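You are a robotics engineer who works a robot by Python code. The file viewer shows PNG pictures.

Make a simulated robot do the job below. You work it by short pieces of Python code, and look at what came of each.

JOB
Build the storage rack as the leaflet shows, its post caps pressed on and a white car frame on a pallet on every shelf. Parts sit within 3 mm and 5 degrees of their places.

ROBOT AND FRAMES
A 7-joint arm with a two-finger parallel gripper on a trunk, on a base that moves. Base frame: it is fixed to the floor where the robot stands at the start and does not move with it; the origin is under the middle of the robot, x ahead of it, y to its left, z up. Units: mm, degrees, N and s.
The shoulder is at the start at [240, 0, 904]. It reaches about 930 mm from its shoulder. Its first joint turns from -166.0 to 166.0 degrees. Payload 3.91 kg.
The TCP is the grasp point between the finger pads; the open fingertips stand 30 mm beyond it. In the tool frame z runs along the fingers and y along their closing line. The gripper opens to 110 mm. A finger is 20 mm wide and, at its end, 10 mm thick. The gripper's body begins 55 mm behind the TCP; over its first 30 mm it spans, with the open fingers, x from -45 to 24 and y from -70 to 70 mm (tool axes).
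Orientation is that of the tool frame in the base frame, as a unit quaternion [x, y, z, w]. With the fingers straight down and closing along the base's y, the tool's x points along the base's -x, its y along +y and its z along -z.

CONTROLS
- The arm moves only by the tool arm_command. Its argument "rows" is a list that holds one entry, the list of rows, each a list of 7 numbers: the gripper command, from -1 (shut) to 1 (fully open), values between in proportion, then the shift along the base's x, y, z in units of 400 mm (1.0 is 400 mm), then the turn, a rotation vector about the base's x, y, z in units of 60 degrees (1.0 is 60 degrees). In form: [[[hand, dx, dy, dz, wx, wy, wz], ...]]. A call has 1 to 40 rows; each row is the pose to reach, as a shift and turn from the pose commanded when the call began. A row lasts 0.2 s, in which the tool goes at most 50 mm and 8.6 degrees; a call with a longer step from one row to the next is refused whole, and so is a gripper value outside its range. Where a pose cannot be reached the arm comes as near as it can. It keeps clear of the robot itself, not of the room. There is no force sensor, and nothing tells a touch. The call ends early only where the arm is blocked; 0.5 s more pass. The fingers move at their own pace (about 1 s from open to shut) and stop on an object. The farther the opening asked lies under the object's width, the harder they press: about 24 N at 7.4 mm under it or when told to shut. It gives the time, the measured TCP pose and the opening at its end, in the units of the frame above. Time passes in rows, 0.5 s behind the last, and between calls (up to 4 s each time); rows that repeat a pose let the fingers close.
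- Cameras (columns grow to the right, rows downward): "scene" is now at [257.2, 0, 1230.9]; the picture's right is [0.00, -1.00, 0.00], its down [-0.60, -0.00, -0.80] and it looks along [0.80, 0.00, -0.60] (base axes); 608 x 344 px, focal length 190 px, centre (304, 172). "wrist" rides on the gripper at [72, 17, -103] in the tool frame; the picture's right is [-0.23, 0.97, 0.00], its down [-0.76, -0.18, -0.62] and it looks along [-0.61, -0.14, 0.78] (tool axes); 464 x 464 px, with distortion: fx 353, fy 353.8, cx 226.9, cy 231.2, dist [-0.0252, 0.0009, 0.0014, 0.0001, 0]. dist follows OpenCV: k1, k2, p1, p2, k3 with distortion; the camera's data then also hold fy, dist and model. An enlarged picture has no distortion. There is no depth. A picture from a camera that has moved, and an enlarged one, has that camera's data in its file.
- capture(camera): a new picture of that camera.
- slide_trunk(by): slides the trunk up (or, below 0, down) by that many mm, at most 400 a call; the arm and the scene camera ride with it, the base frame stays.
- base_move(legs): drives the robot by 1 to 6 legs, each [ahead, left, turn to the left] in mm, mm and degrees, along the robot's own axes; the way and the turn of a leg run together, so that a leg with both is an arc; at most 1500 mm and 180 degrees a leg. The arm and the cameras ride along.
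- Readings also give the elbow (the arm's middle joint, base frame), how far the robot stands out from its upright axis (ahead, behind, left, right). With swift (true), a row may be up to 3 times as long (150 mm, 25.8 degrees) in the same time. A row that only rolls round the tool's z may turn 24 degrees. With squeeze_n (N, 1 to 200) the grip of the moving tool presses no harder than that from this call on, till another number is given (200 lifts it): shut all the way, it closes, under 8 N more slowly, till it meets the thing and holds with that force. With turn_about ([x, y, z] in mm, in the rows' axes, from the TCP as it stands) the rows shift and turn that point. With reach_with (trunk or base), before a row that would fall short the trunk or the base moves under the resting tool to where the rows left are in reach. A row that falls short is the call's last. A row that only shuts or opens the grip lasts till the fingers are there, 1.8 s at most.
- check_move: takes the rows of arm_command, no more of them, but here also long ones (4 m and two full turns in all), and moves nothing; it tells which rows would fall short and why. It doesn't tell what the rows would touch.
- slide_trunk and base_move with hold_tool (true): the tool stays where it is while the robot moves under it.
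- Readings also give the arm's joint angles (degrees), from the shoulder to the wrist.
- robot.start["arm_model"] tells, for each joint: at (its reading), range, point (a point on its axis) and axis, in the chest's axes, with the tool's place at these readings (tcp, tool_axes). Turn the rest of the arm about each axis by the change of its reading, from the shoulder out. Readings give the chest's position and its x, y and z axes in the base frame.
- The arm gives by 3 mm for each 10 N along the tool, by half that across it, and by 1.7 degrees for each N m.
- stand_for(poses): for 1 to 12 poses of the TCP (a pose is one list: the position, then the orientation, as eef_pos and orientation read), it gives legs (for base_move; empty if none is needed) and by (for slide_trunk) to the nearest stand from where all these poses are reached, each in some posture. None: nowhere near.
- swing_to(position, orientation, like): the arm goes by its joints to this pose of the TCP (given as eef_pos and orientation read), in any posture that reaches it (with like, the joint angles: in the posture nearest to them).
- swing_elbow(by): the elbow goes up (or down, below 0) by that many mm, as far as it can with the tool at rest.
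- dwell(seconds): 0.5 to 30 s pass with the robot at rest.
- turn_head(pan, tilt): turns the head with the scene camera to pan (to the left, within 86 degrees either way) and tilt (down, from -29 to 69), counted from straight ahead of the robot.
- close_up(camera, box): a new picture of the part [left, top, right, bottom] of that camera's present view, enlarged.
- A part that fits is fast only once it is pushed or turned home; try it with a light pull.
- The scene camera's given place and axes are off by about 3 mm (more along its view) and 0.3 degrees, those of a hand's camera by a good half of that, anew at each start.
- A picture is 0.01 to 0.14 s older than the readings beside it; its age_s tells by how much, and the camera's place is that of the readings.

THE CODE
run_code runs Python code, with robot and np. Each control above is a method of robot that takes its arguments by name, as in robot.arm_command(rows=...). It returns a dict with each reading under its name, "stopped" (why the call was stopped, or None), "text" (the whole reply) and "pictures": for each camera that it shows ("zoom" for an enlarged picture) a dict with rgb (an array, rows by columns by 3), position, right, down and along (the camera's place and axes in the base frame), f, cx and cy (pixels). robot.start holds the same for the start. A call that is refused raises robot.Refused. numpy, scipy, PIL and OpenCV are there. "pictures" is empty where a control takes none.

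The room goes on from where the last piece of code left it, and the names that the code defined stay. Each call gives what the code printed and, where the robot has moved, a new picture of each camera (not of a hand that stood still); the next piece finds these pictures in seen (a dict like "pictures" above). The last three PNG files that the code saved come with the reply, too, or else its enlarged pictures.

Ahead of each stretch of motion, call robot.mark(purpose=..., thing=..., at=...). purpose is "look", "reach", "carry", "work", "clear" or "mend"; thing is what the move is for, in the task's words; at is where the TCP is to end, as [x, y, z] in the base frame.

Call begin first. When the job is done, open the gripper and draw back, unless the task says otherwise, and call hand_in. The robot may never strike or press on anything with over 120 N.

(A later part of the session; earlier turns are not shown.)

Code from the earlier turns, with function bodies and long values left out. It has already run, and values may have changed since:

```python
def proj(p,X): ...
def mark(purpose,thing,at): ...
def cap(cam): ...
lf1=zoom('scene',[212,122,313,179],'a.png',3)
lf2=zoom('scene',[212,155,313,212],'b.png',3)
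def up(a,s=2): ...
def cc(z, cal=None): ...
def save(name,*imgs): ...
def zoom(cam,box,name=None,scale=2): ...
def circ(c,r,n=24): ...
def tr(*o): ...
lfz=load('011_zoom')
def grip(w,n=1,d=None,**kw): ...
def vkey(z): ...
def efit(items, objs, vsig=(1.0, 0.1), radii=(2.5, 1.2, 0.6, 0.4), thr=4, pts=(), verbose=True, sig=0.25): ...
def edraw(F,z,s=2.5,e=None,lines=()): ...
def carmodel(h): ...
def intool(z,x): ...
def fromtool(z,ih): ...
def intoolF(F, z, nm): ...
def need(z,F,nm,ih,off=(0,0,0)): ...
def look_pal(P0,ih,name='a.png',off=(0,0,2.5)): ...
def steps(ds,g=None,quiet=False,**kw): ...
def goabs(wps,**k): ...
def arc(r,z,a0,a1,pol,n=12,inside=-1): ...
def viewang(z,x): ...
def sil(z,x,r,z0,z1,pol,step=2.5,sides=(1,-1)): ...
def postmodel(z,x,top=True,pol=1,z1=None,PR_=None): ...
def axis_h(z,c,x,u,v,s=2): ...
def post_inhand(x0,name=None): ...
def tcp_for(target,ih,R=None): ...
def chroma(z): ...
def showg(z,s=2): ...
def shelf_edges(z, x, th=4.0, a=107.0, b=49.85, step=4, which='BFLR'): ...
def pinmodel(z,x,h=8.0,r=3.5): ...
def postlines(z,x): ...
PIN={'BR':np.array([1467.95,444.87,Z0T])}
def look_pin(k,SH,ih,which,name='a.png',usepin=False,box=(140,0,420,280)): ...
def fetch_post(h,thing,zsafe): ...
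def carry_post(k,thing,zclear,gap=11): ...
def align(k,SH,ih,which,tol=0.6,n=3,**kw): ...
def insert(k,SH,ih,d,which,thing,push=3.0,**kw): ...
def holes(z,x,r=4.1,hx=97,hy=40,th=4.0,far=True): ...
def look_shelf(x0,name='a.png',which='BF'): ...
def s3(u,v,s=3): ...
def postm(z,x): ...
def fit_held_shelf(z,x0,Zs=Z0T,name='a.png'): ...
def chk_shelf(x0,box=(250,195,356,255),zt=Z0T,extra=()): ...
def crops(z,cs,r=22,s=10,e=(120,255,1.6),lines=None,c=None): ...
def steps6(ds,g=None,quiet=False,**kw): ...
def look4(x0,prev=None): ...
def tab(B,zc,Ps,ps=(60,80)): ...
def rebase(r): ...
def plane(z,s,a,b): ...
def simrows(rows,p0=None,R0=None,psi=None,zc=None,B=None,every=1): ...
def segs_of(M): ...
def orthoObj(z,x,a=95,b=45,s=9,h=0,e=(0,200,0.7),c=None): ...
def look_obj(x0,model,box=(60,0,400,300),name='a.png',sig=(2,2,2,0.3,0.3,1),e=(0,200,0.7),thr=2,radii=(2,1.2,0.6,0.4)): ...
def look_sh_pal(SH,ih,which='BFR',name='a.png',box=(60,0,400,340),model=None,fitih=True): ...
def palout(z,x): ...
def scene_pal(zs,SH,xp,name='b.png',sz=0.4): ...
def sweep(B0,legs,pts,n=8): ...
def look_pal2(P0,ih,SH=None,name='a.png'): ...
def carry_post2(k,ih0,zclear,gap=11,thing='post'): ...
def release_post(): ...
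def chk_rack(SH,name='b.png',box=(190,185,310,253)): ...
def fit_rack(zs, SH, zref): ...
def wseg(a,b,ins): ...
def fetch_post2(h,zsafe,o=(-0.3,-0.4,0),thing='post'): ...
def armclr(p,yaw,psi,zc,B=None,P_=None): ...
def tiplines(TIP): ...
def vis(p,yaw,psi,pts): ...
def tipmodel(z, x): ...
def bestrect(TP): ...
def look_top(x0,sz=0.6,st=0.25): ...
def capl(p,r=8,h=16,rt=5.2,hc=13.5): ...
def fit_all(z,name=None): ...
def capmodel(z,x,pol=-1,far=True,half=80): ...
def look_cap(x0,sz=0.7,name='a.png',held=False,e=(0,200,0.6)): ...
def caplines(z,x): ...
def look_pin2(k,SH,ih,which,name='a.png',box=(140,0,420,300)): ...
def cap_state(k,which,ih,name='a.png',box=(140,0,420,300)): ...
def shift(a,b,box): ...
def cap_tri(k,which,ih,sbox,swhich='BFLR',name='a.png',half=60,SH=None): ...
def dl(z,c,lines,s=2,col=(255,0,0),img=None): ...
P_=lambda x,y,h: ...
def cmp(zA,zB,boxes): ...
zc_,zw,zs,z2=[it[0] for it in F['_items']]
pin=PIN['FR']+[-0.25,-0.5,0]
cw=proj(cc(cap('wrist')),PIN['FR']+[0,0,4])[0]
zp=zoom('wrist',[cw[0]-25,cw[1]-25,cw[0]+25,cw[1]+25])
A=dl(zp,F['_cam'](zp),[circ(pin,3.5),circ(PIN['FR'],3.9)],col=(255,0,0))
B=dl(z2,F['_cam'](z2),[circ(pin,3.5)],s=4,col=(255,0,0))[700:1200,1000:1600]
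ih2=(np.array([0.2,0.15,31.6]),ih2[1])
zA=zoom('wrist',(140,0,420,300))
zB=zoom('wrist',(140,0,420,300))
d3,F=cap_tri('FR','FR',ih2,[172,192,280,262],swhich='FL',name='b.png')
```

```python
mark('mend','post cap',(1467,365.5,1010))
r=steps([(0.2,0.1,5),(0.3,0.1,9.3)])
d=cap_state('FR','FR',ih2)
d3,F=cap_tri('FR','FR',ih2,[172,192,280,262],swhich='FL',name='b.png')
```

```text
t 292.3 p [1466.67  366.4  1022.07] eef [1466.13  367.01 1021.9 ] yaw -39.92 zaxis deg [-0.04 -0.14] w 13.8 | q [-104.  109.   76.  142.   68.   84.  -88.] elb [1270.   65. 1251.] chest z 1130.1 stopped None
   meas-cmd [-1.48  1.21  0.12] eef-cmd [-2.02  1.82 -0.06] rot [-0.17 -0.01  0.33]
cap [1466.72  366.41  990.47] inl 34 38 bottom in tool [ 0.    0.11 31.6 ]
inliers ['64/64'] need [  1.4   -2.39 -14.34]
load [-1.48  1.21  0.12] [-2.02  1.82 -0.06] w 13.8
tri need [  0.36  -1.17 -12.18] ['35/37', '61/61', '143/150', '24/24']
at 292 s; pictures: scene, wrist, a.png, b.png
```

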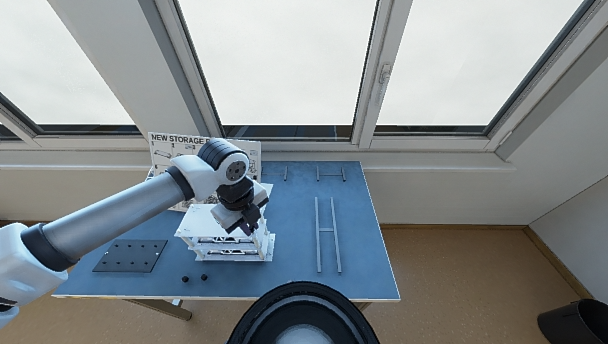

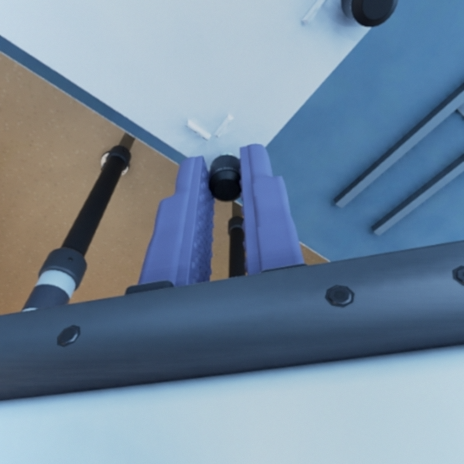

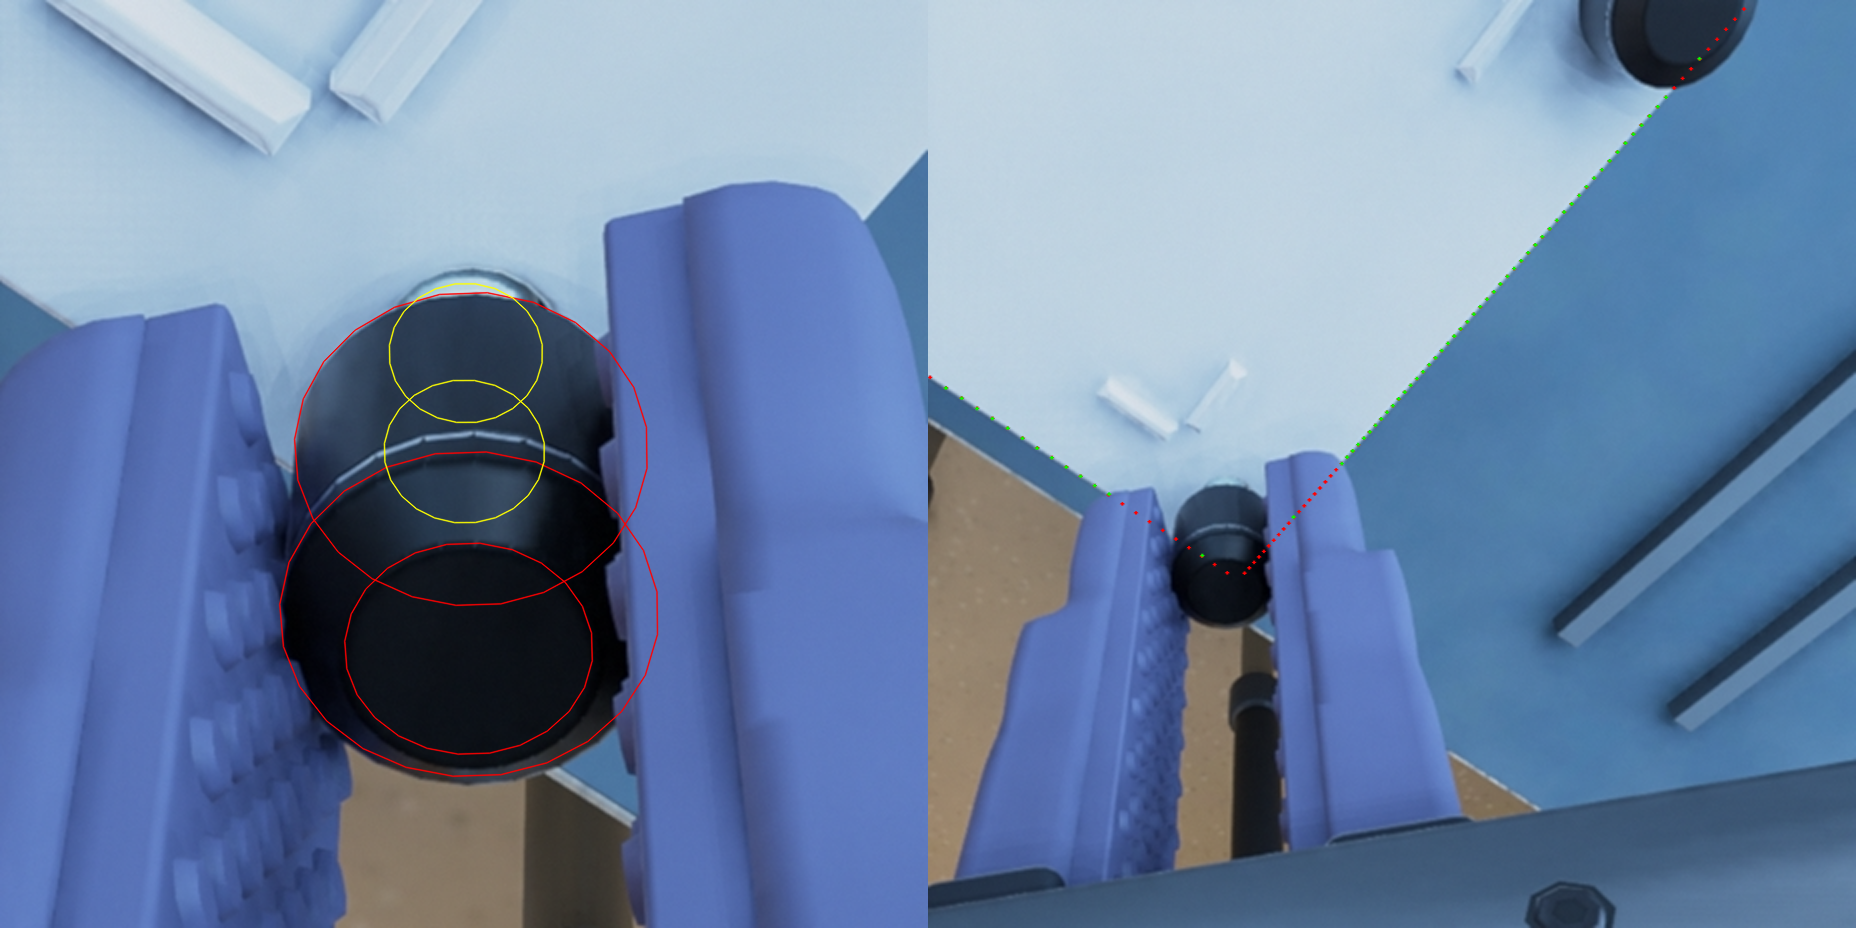

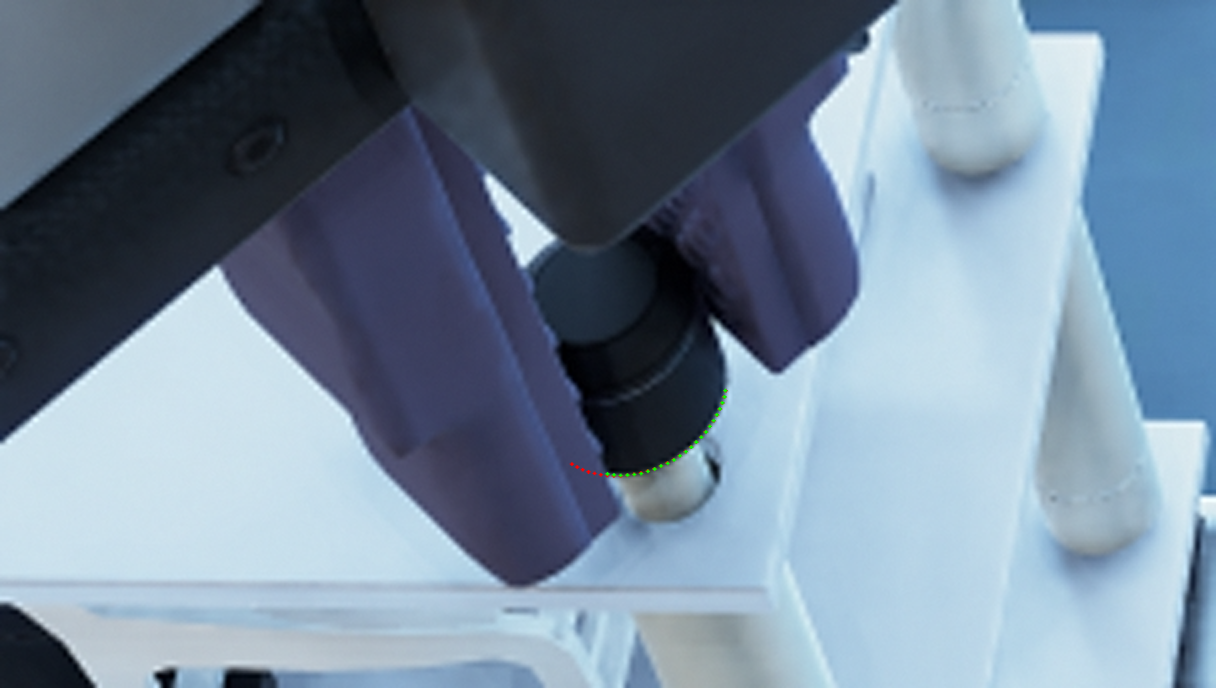

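```python
mark('work','post cap',(1467,365.5,1010))
r=steps([(0.4,-0.8,-1),(0.5,-0.9,-6),(0.5,-0.9,-11),(0.5,-0.9,-14.5)])
d3,F=cap_tri('FR','FR',ih2,[172,192,280,262],swhich='FL',name=None)
assert d3[2]>-1.5
grip(22,d=(0,0,2))
r=steps([(0,0,8),(0,0,16.5)])
zs=zoom('scene',[228,215,284,262]); save('b.png',up(zs['rgb'],2))
zp=zoom('wrist',[160,110,290,240]); save('a.png',up(zp['rgb'],2))
grip(0)
zp=zoom('wrist',[160,110,290,240]); save('c.png',up(zp['rgb'],2))
```

```text
t 293.3 p [1467.2   364.   1011.41] eef [1465.5   364.25 1011.3 ] yaw -39.94 zaxis deg [-0.02 -0.06] w 13.8 | q [-104.  108.   78.  143.   70.   83.  -89.] elb [1267.   68. 1247.] chest z 1130.3 stopped None
   meas-cmd [-1.45 -0.29  3.95] eef-cmd [-3.15 -0.04  3.84] rot [-0.09 -0.03  0.31]
tri need [-0.05  0.32 -0.42] ['35/37', '59/59', '128/135', '23/24']
grip 22 -> 21.9 None [1467.3   364.08 1011.4 ]
t 294.9 p [1467.94  364.5  1026.52] eef [1468.22  365.38 1027.3 ] yaw -39.92 zaxis deg [-0.07 -0.02] w 21.9 | q [-104.  109.   74.  142.   66.   84.  -88.] elb [1270.   60. 1257.] chest z 1130.1 stopped None
   meas-cmd [-0.71  0.21  0.57] eef-cmd [-0.43  1.09  1.34] rot [-0.05  0.02  0.33]
grip 0 -> 0.0 None [1468.05  364.66 1026.44]
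at 296 s; pictures: scene, wrist, b.png, a.png, c.png
```

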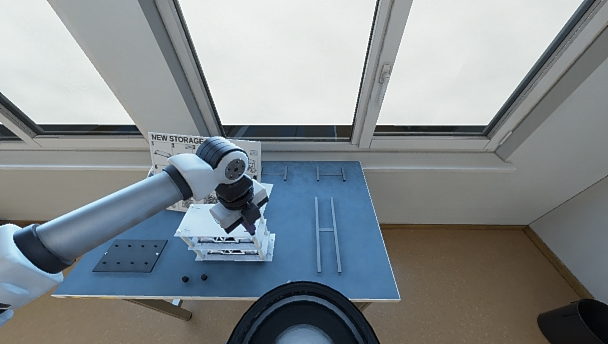

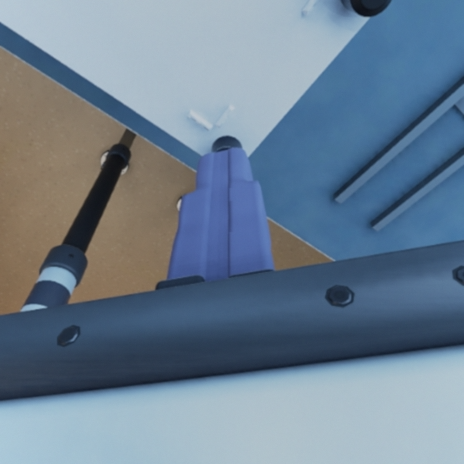

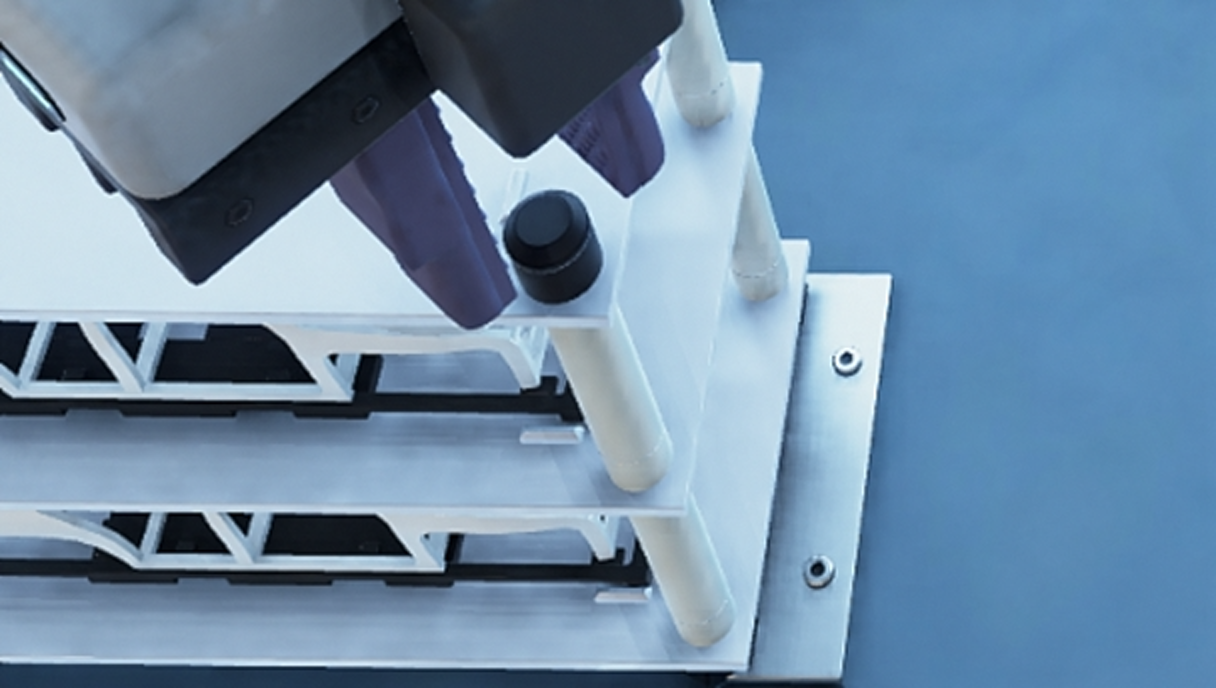

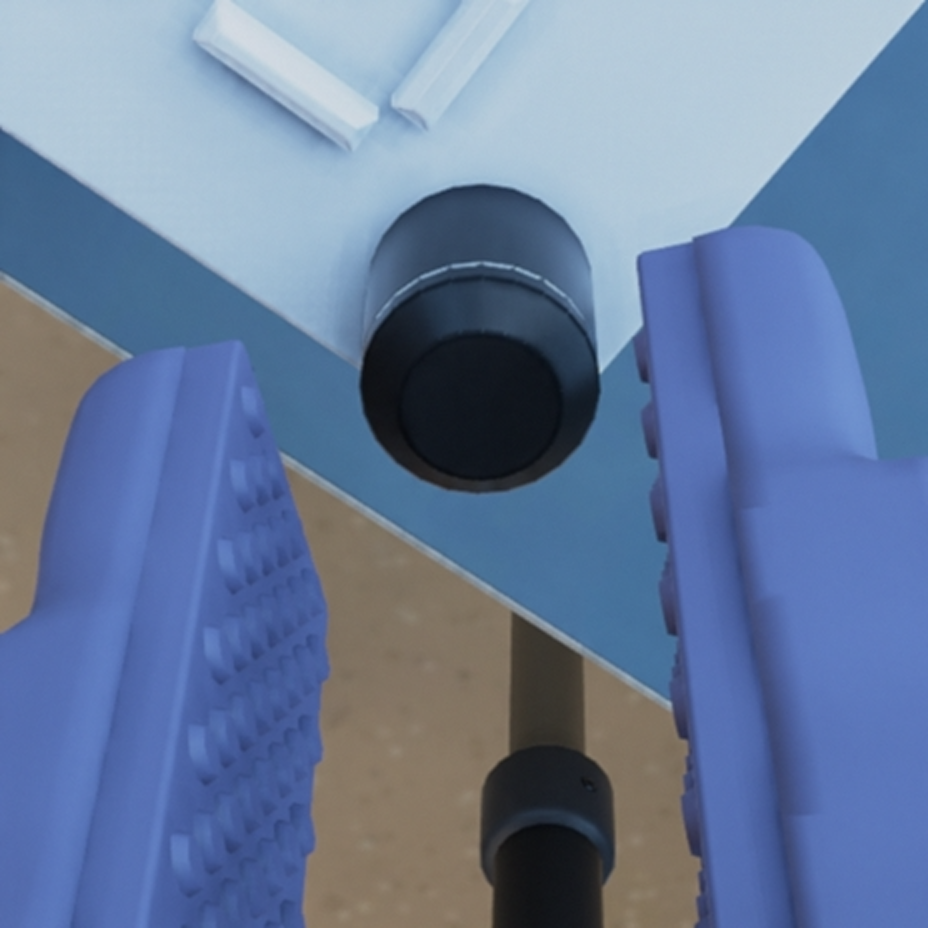

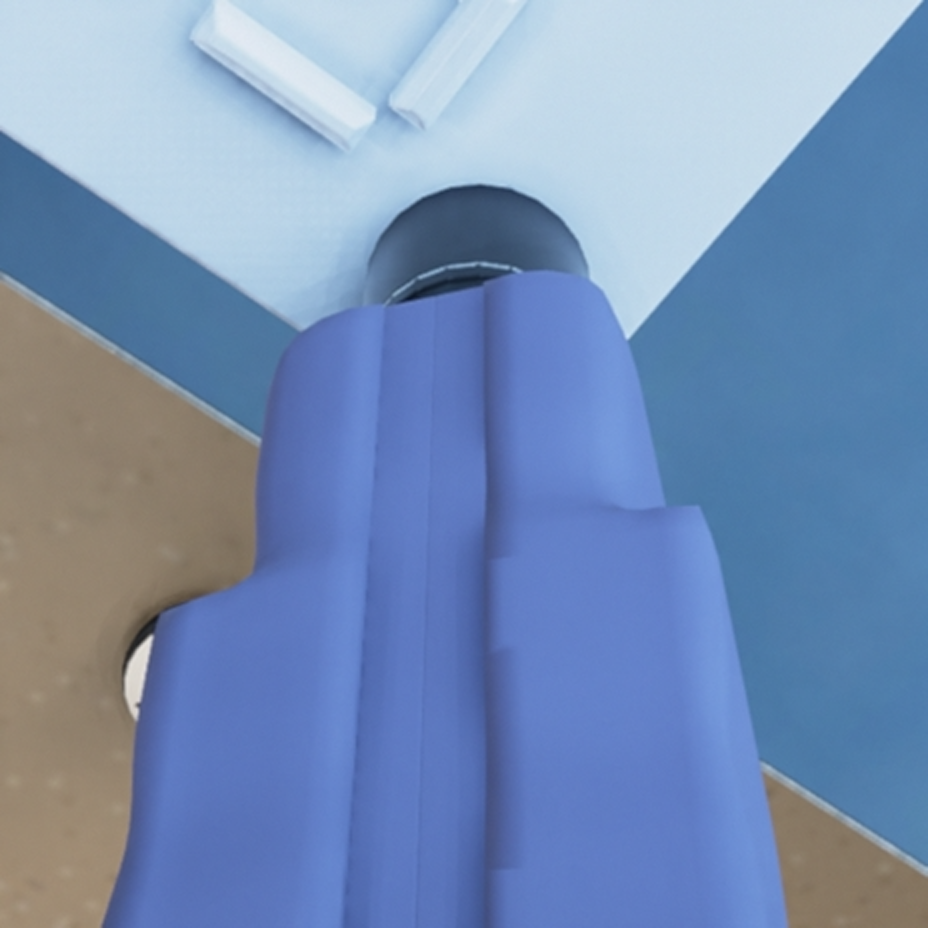

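```python
zA=zp
r=steps([(-0.2,0,-3),(-0.3,0,-8),(-0.3,0,-12),(-0.3,0,-15),(-0.3,0,-15),(-0.3,0,-15)])
zp=zoom('wrist',[160,110,290,240]); save('a.png',up(zp['rgb'],2))
zs=zoom('scene',[228,215,284,262]); save('b.png',up(zs['rgb'],2))
```

```text
t 296.9 p [1466.02  364.26 1023.08] eef [1467.32  363.62 1024.1 ] yaw -39.96 zaxis deg [-0.21  0.3 ] w 0.0 | q [-104.  109.   76.  142.   68.   84.  -88.] elb [1269.   60. 1251.] chest z 1129.4 stopped None
   meas-cmd [-2.33 -0.03 12.12] eef-cmd [-1.04 -0.67 13.14] rot [0.28 0.16 0.29]
at 297 s; pictures: scene, wrist, a.png, b.png
```

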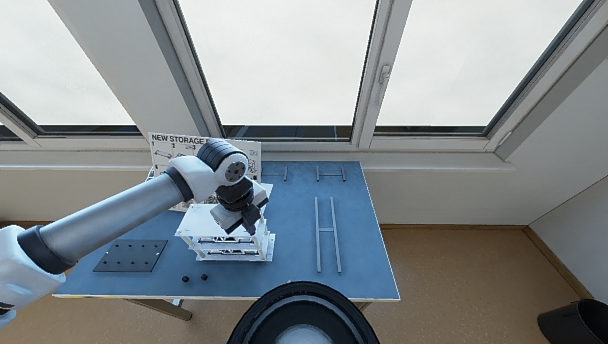

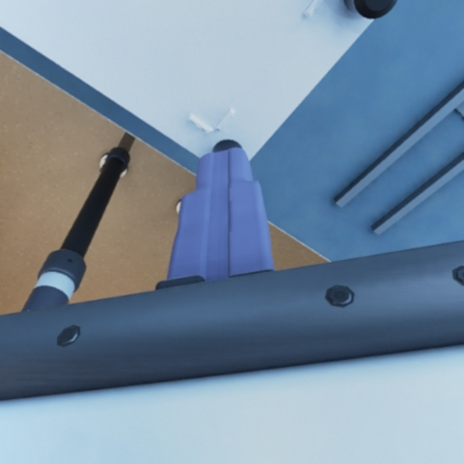

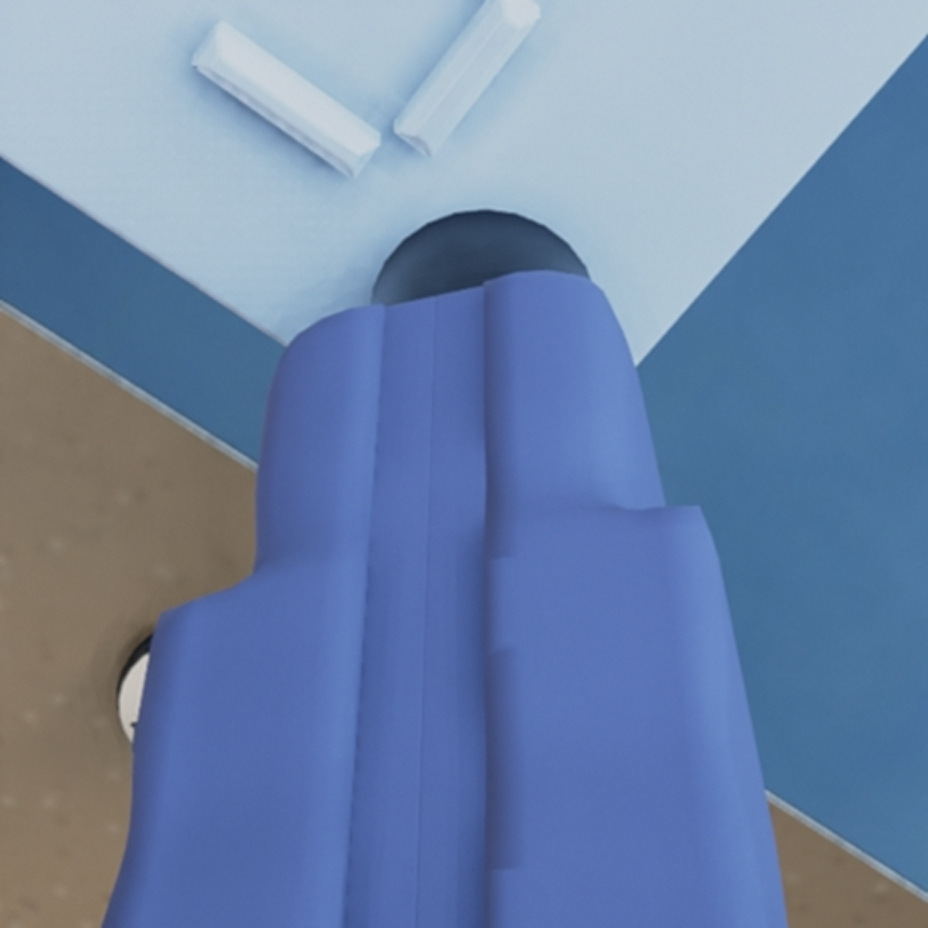

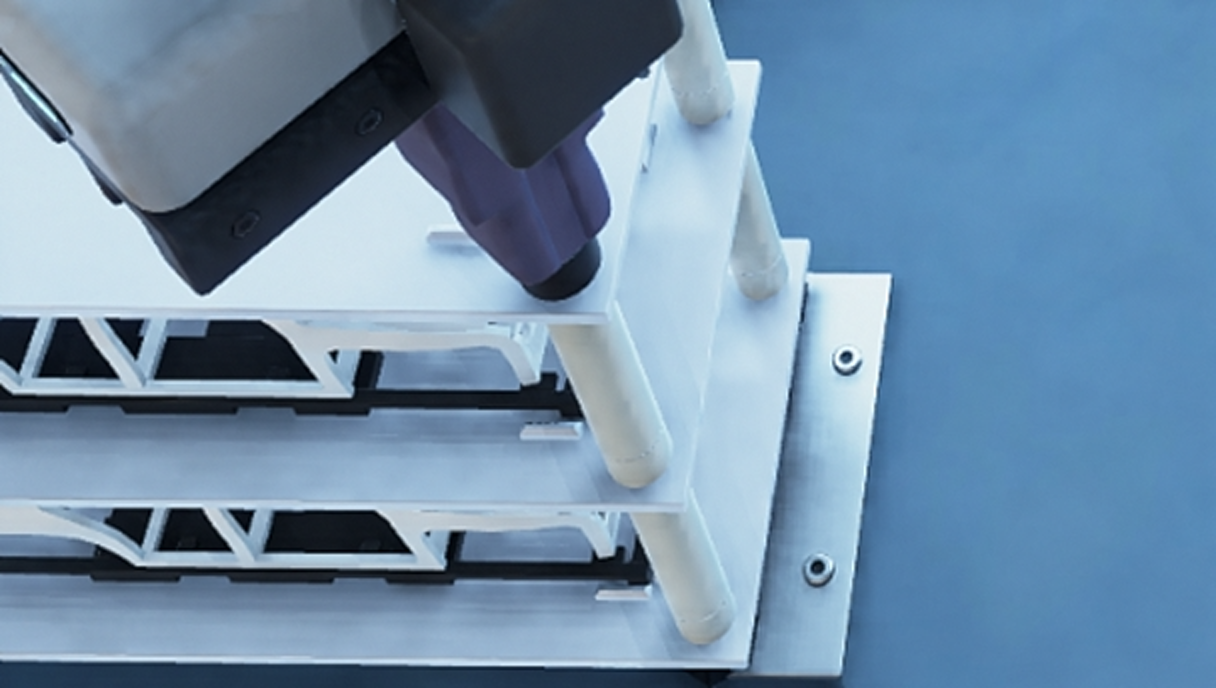

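```python
r=steps([(0,0,7),(0,0,14)],quiet=True)
grip(24)
r=steps([(0,0,-6),(0,0,-12)])
x0=np.r_[PIN['FR']+[0,0,2],0,0,0]
zp=zoom('wrist',[160,110,290,240]); save('b.png',up(zp['rgb'],2))
x,t=look_cap(fromtool(cap('wrist'),(np.array([0,0,33.8]),ih2[1]))*[1,1,1,0,0,0],held=True)
```

```text
grip 24 -> 23.8 None [1467.05  363.8  1025.53]
t 299.3 p [1466.61  362.92 1013.18] eef [1467.47  363.01 1012.5 ] yaw -40.00 zaxis deg [ 0.05 -0.08] w 23.8 | q [-104.  108.   77.  143.   69.   83.  -88.] elb [1269.   64. 1251.] chest z 1128.1 stopped None
   meas-cmd [-1.74 -1.37  0.23] eef-cmd [-0.89 -1.28 -0.46] rot [-0.11 -0.1   0.25]
cap [1466.4   365.27  979.37] inl 38 38 bottom in tool [ 1.72  1.68 33.81]
at 299 s; pictures: scene, wrist, b.png, a.png
```

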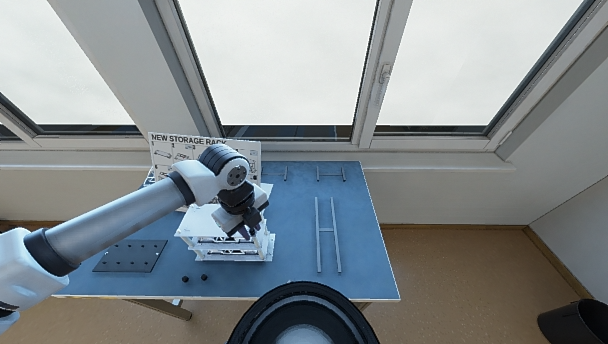

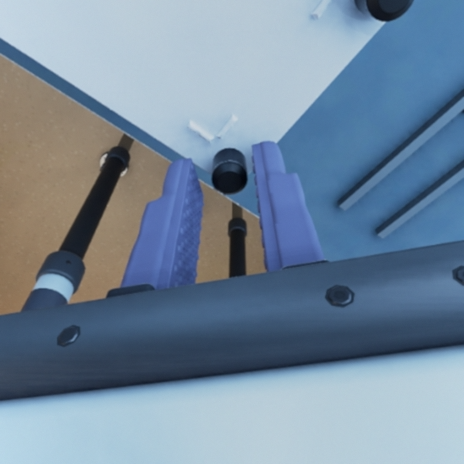

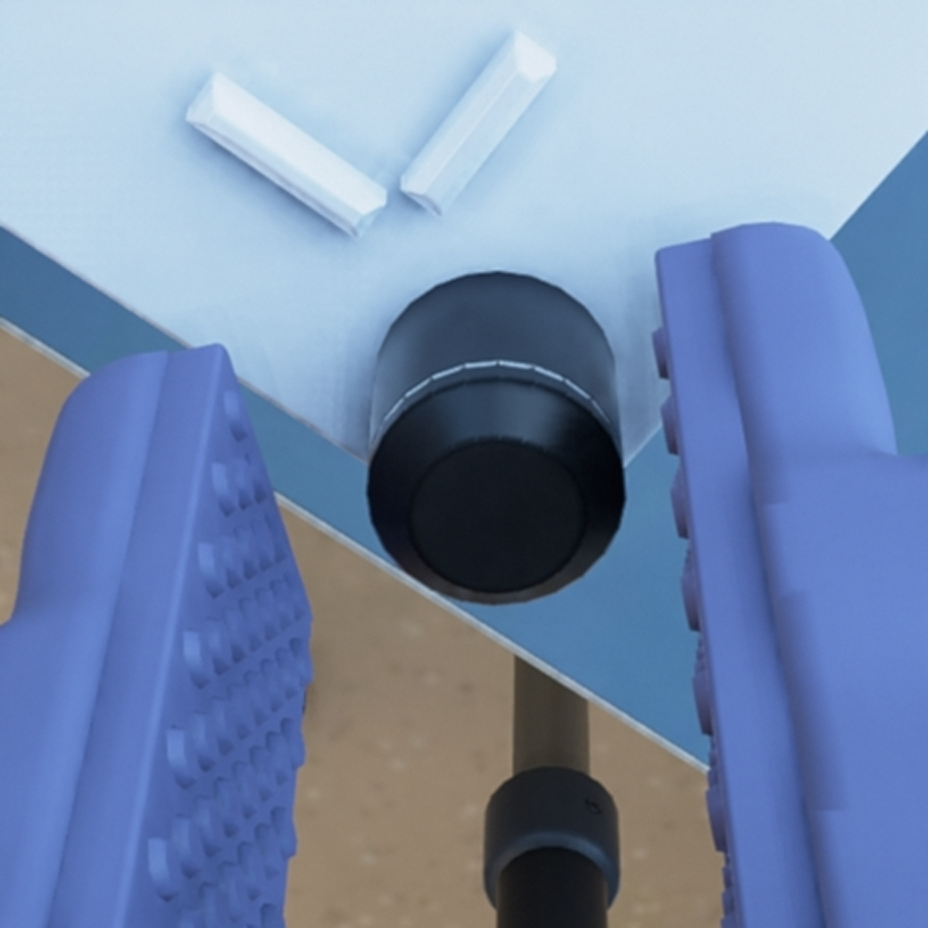

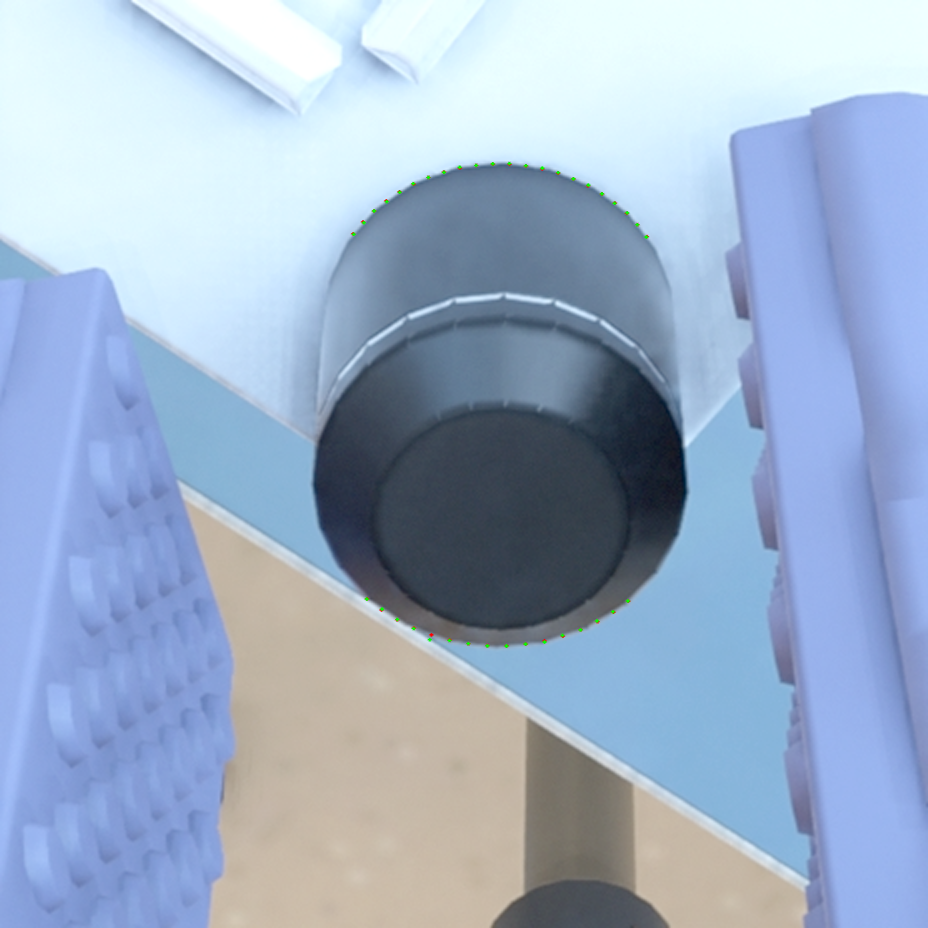

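```python
grip(0,d=(-0.1,2.0,0))
x,t=look_cap(fromtool(cap('wrist'),(np.array([0.3,0.2,33.8]),ih2[1]))*[1,1,1,0,0,0],held=True,name=None); ih2=t
d3,F=cap_tri('FR','FR',ih2,[172,192,280,262],swhich='FL',name=None)
zA=zoom('wrist',(140,0,420,300)); zsA=zoom('scene',[228,215,284,262])
r=steps([(0,0,1.6),(0,0,1.6)])
zB=zoom('wrist',(140,0,420,300))
cmp(zA,zB,dict(locator=(160,370,335,465),cap=(255,470,335,620),H=(620,560,820,760)))
d3,F=cap_tri('FR','FR',ih2,[172,192,280,262],swhich='FL',name='b.png')
```

```text
grip 0 -> 14.1 None [1465.77  366.21 1013.78]
cap [1466.36  366.    980.01] inl 37 38 bottom in tool [-0.59  0.28 33.77]
tri need [-0.27 -0.14 -0.64] ['37/38', '58/59', '144/151', '25/25']
t 300.6 p [1466.36  366.03 1014.51] eef [1466.25  366.26 1015.1 ] yaw -39.89 zaxis deg [ 0.03 -0.13] w 14.1 | q [-104.  108.   77.  142.   69.   83.  -88.] elb [1270.   64. 1252.] chest z 1128.1 stopped None
   meas-cmd [-1.89 -0.26 -0.04] eef-cmd [-2.01 -0.03  0.54] rot [-0.16 -0.08  0.36]
locator (array([-0.07, -2.02], dtype=float32), 0.976)
cap (array([0.01, 0.03], dtype=float32), 0.999)
H (array([-0.52, -1.01], dtype=float32), 0.998)
tri need [-0.44 -0.09 -1.66] ['37/38', '58/60', '141/147', '25/25']
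at 301 s; pictures: scene, wrist, a.png, b.png
```

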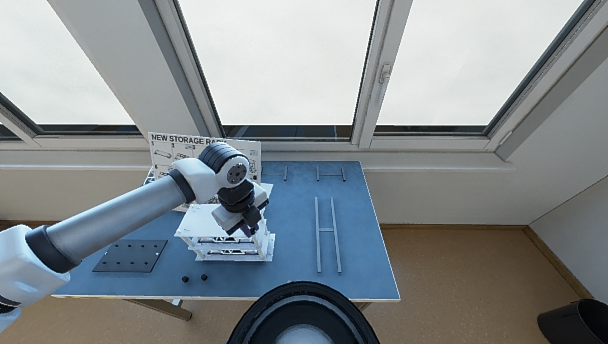

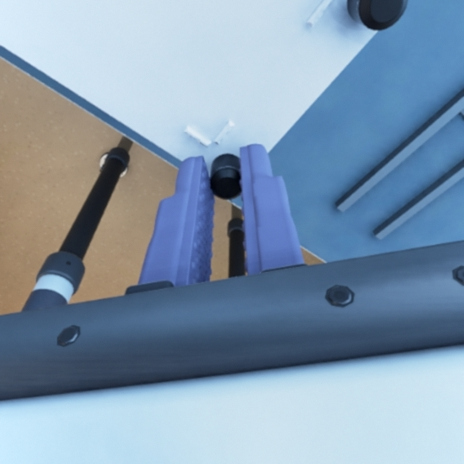

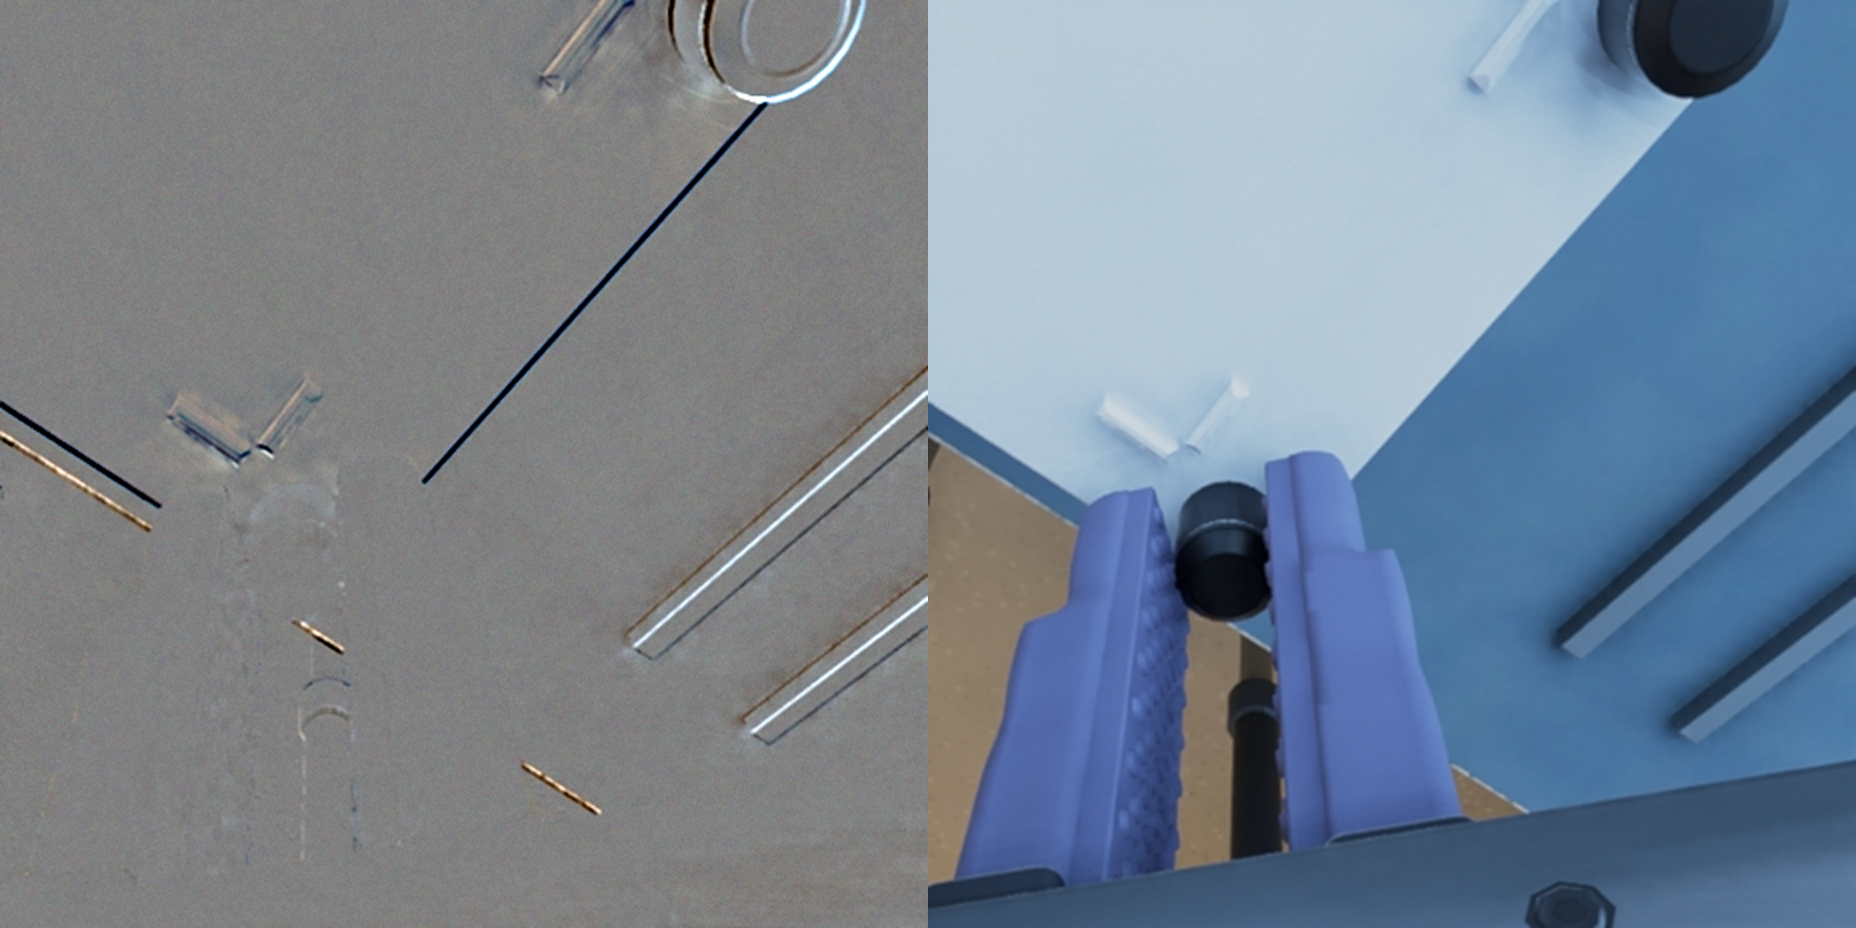

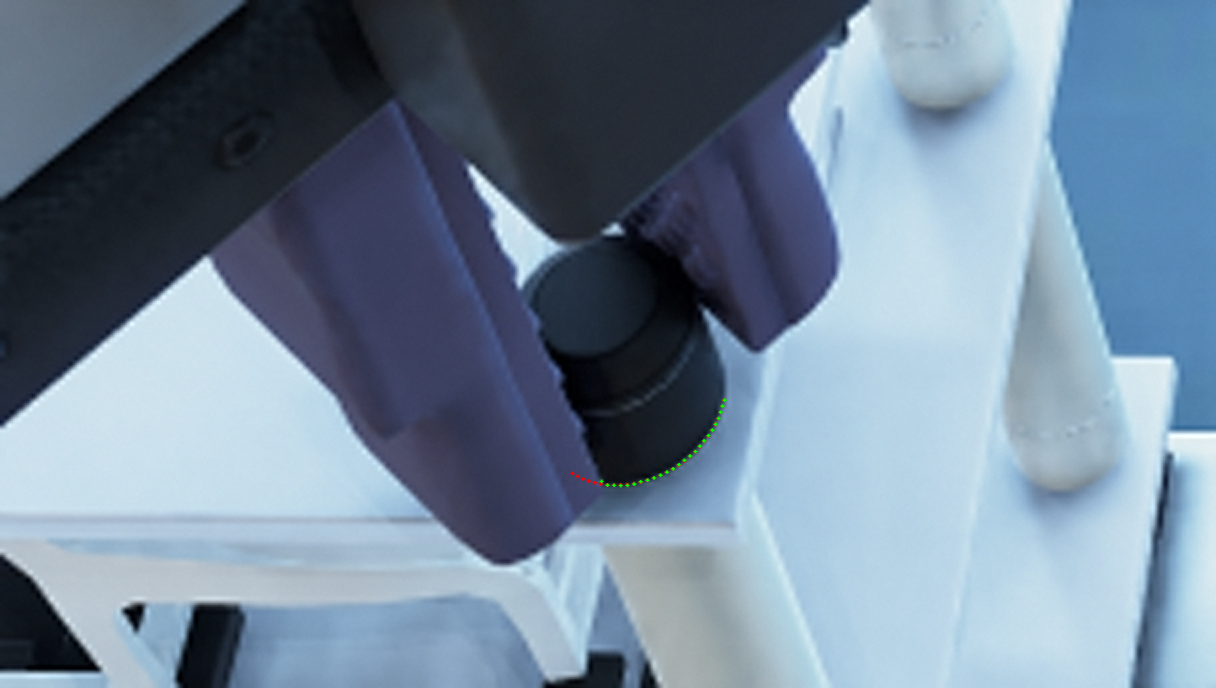

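```python
zsB=zoom('scene',[228,215,284,262])
nrm=lambda z:(z['rgb'].astype(float)-z['rgb'].mean())/z['rgb'].std()*50
save('a.png',up(np.clip(128+4*(nrm(zsB)-nrm(zsA)),0,255).astype(np.uint8),3))
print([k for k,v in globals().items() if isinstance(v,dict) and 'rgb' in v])
import os; print(sorted(os.listdir('.')))
```

```text
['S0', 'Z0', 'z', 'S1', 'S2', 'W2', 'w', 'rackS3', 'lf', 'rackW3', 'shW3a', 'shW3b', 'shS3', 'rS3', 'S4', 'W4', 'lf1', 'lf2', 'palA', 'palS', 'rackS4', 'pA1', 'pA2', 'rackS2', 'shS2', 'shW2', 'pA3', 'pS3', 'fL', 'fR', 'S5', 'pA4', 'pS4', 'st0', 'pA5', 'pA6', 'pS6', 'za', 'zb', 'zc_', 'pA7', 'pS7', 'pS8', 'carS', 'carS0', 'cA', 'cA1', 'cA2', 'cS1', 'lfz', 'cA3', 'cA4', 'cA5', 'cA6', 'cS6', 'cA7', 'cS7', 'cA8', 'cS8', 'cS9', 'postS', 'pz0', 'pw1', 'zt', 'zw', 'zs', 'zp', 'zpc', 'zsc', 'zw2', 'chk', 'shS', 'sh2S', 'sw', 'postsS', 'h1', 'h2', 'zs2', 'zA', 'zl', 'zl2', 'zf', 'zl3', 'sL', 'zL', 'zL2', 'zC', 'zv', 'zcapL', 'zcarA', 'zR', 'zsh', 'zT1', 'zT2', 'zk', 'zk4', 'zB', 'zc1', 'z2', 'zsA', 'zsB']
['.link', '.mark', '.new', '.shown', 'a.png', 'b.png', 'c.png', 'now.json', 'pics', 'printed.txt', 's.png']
at 301 s; pictures: a.png
```

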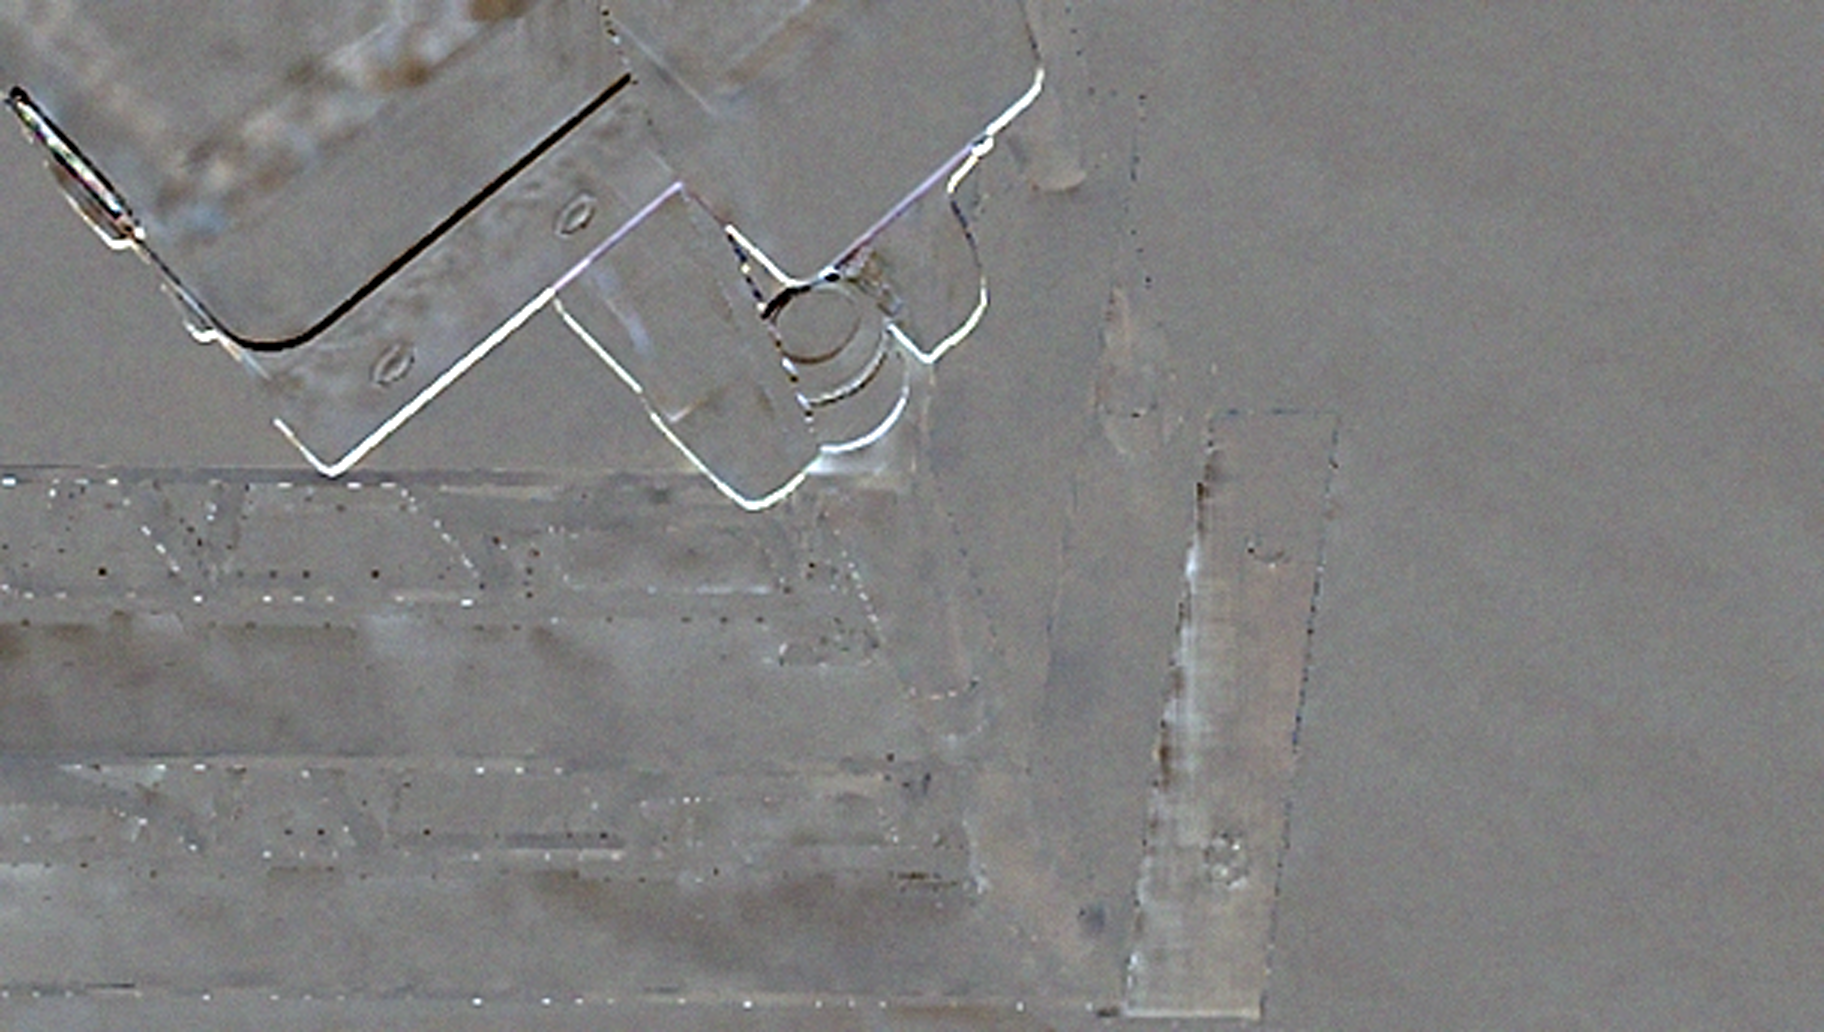

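```python
save('a.png',up(lf1['rgb'],2)); save('b.png',up(lf2['rgb'],2)); save('c.png',up(lfz['rgb'],2))
```

```text
at 301 s; pictures: a.png, b.png, c.png
```

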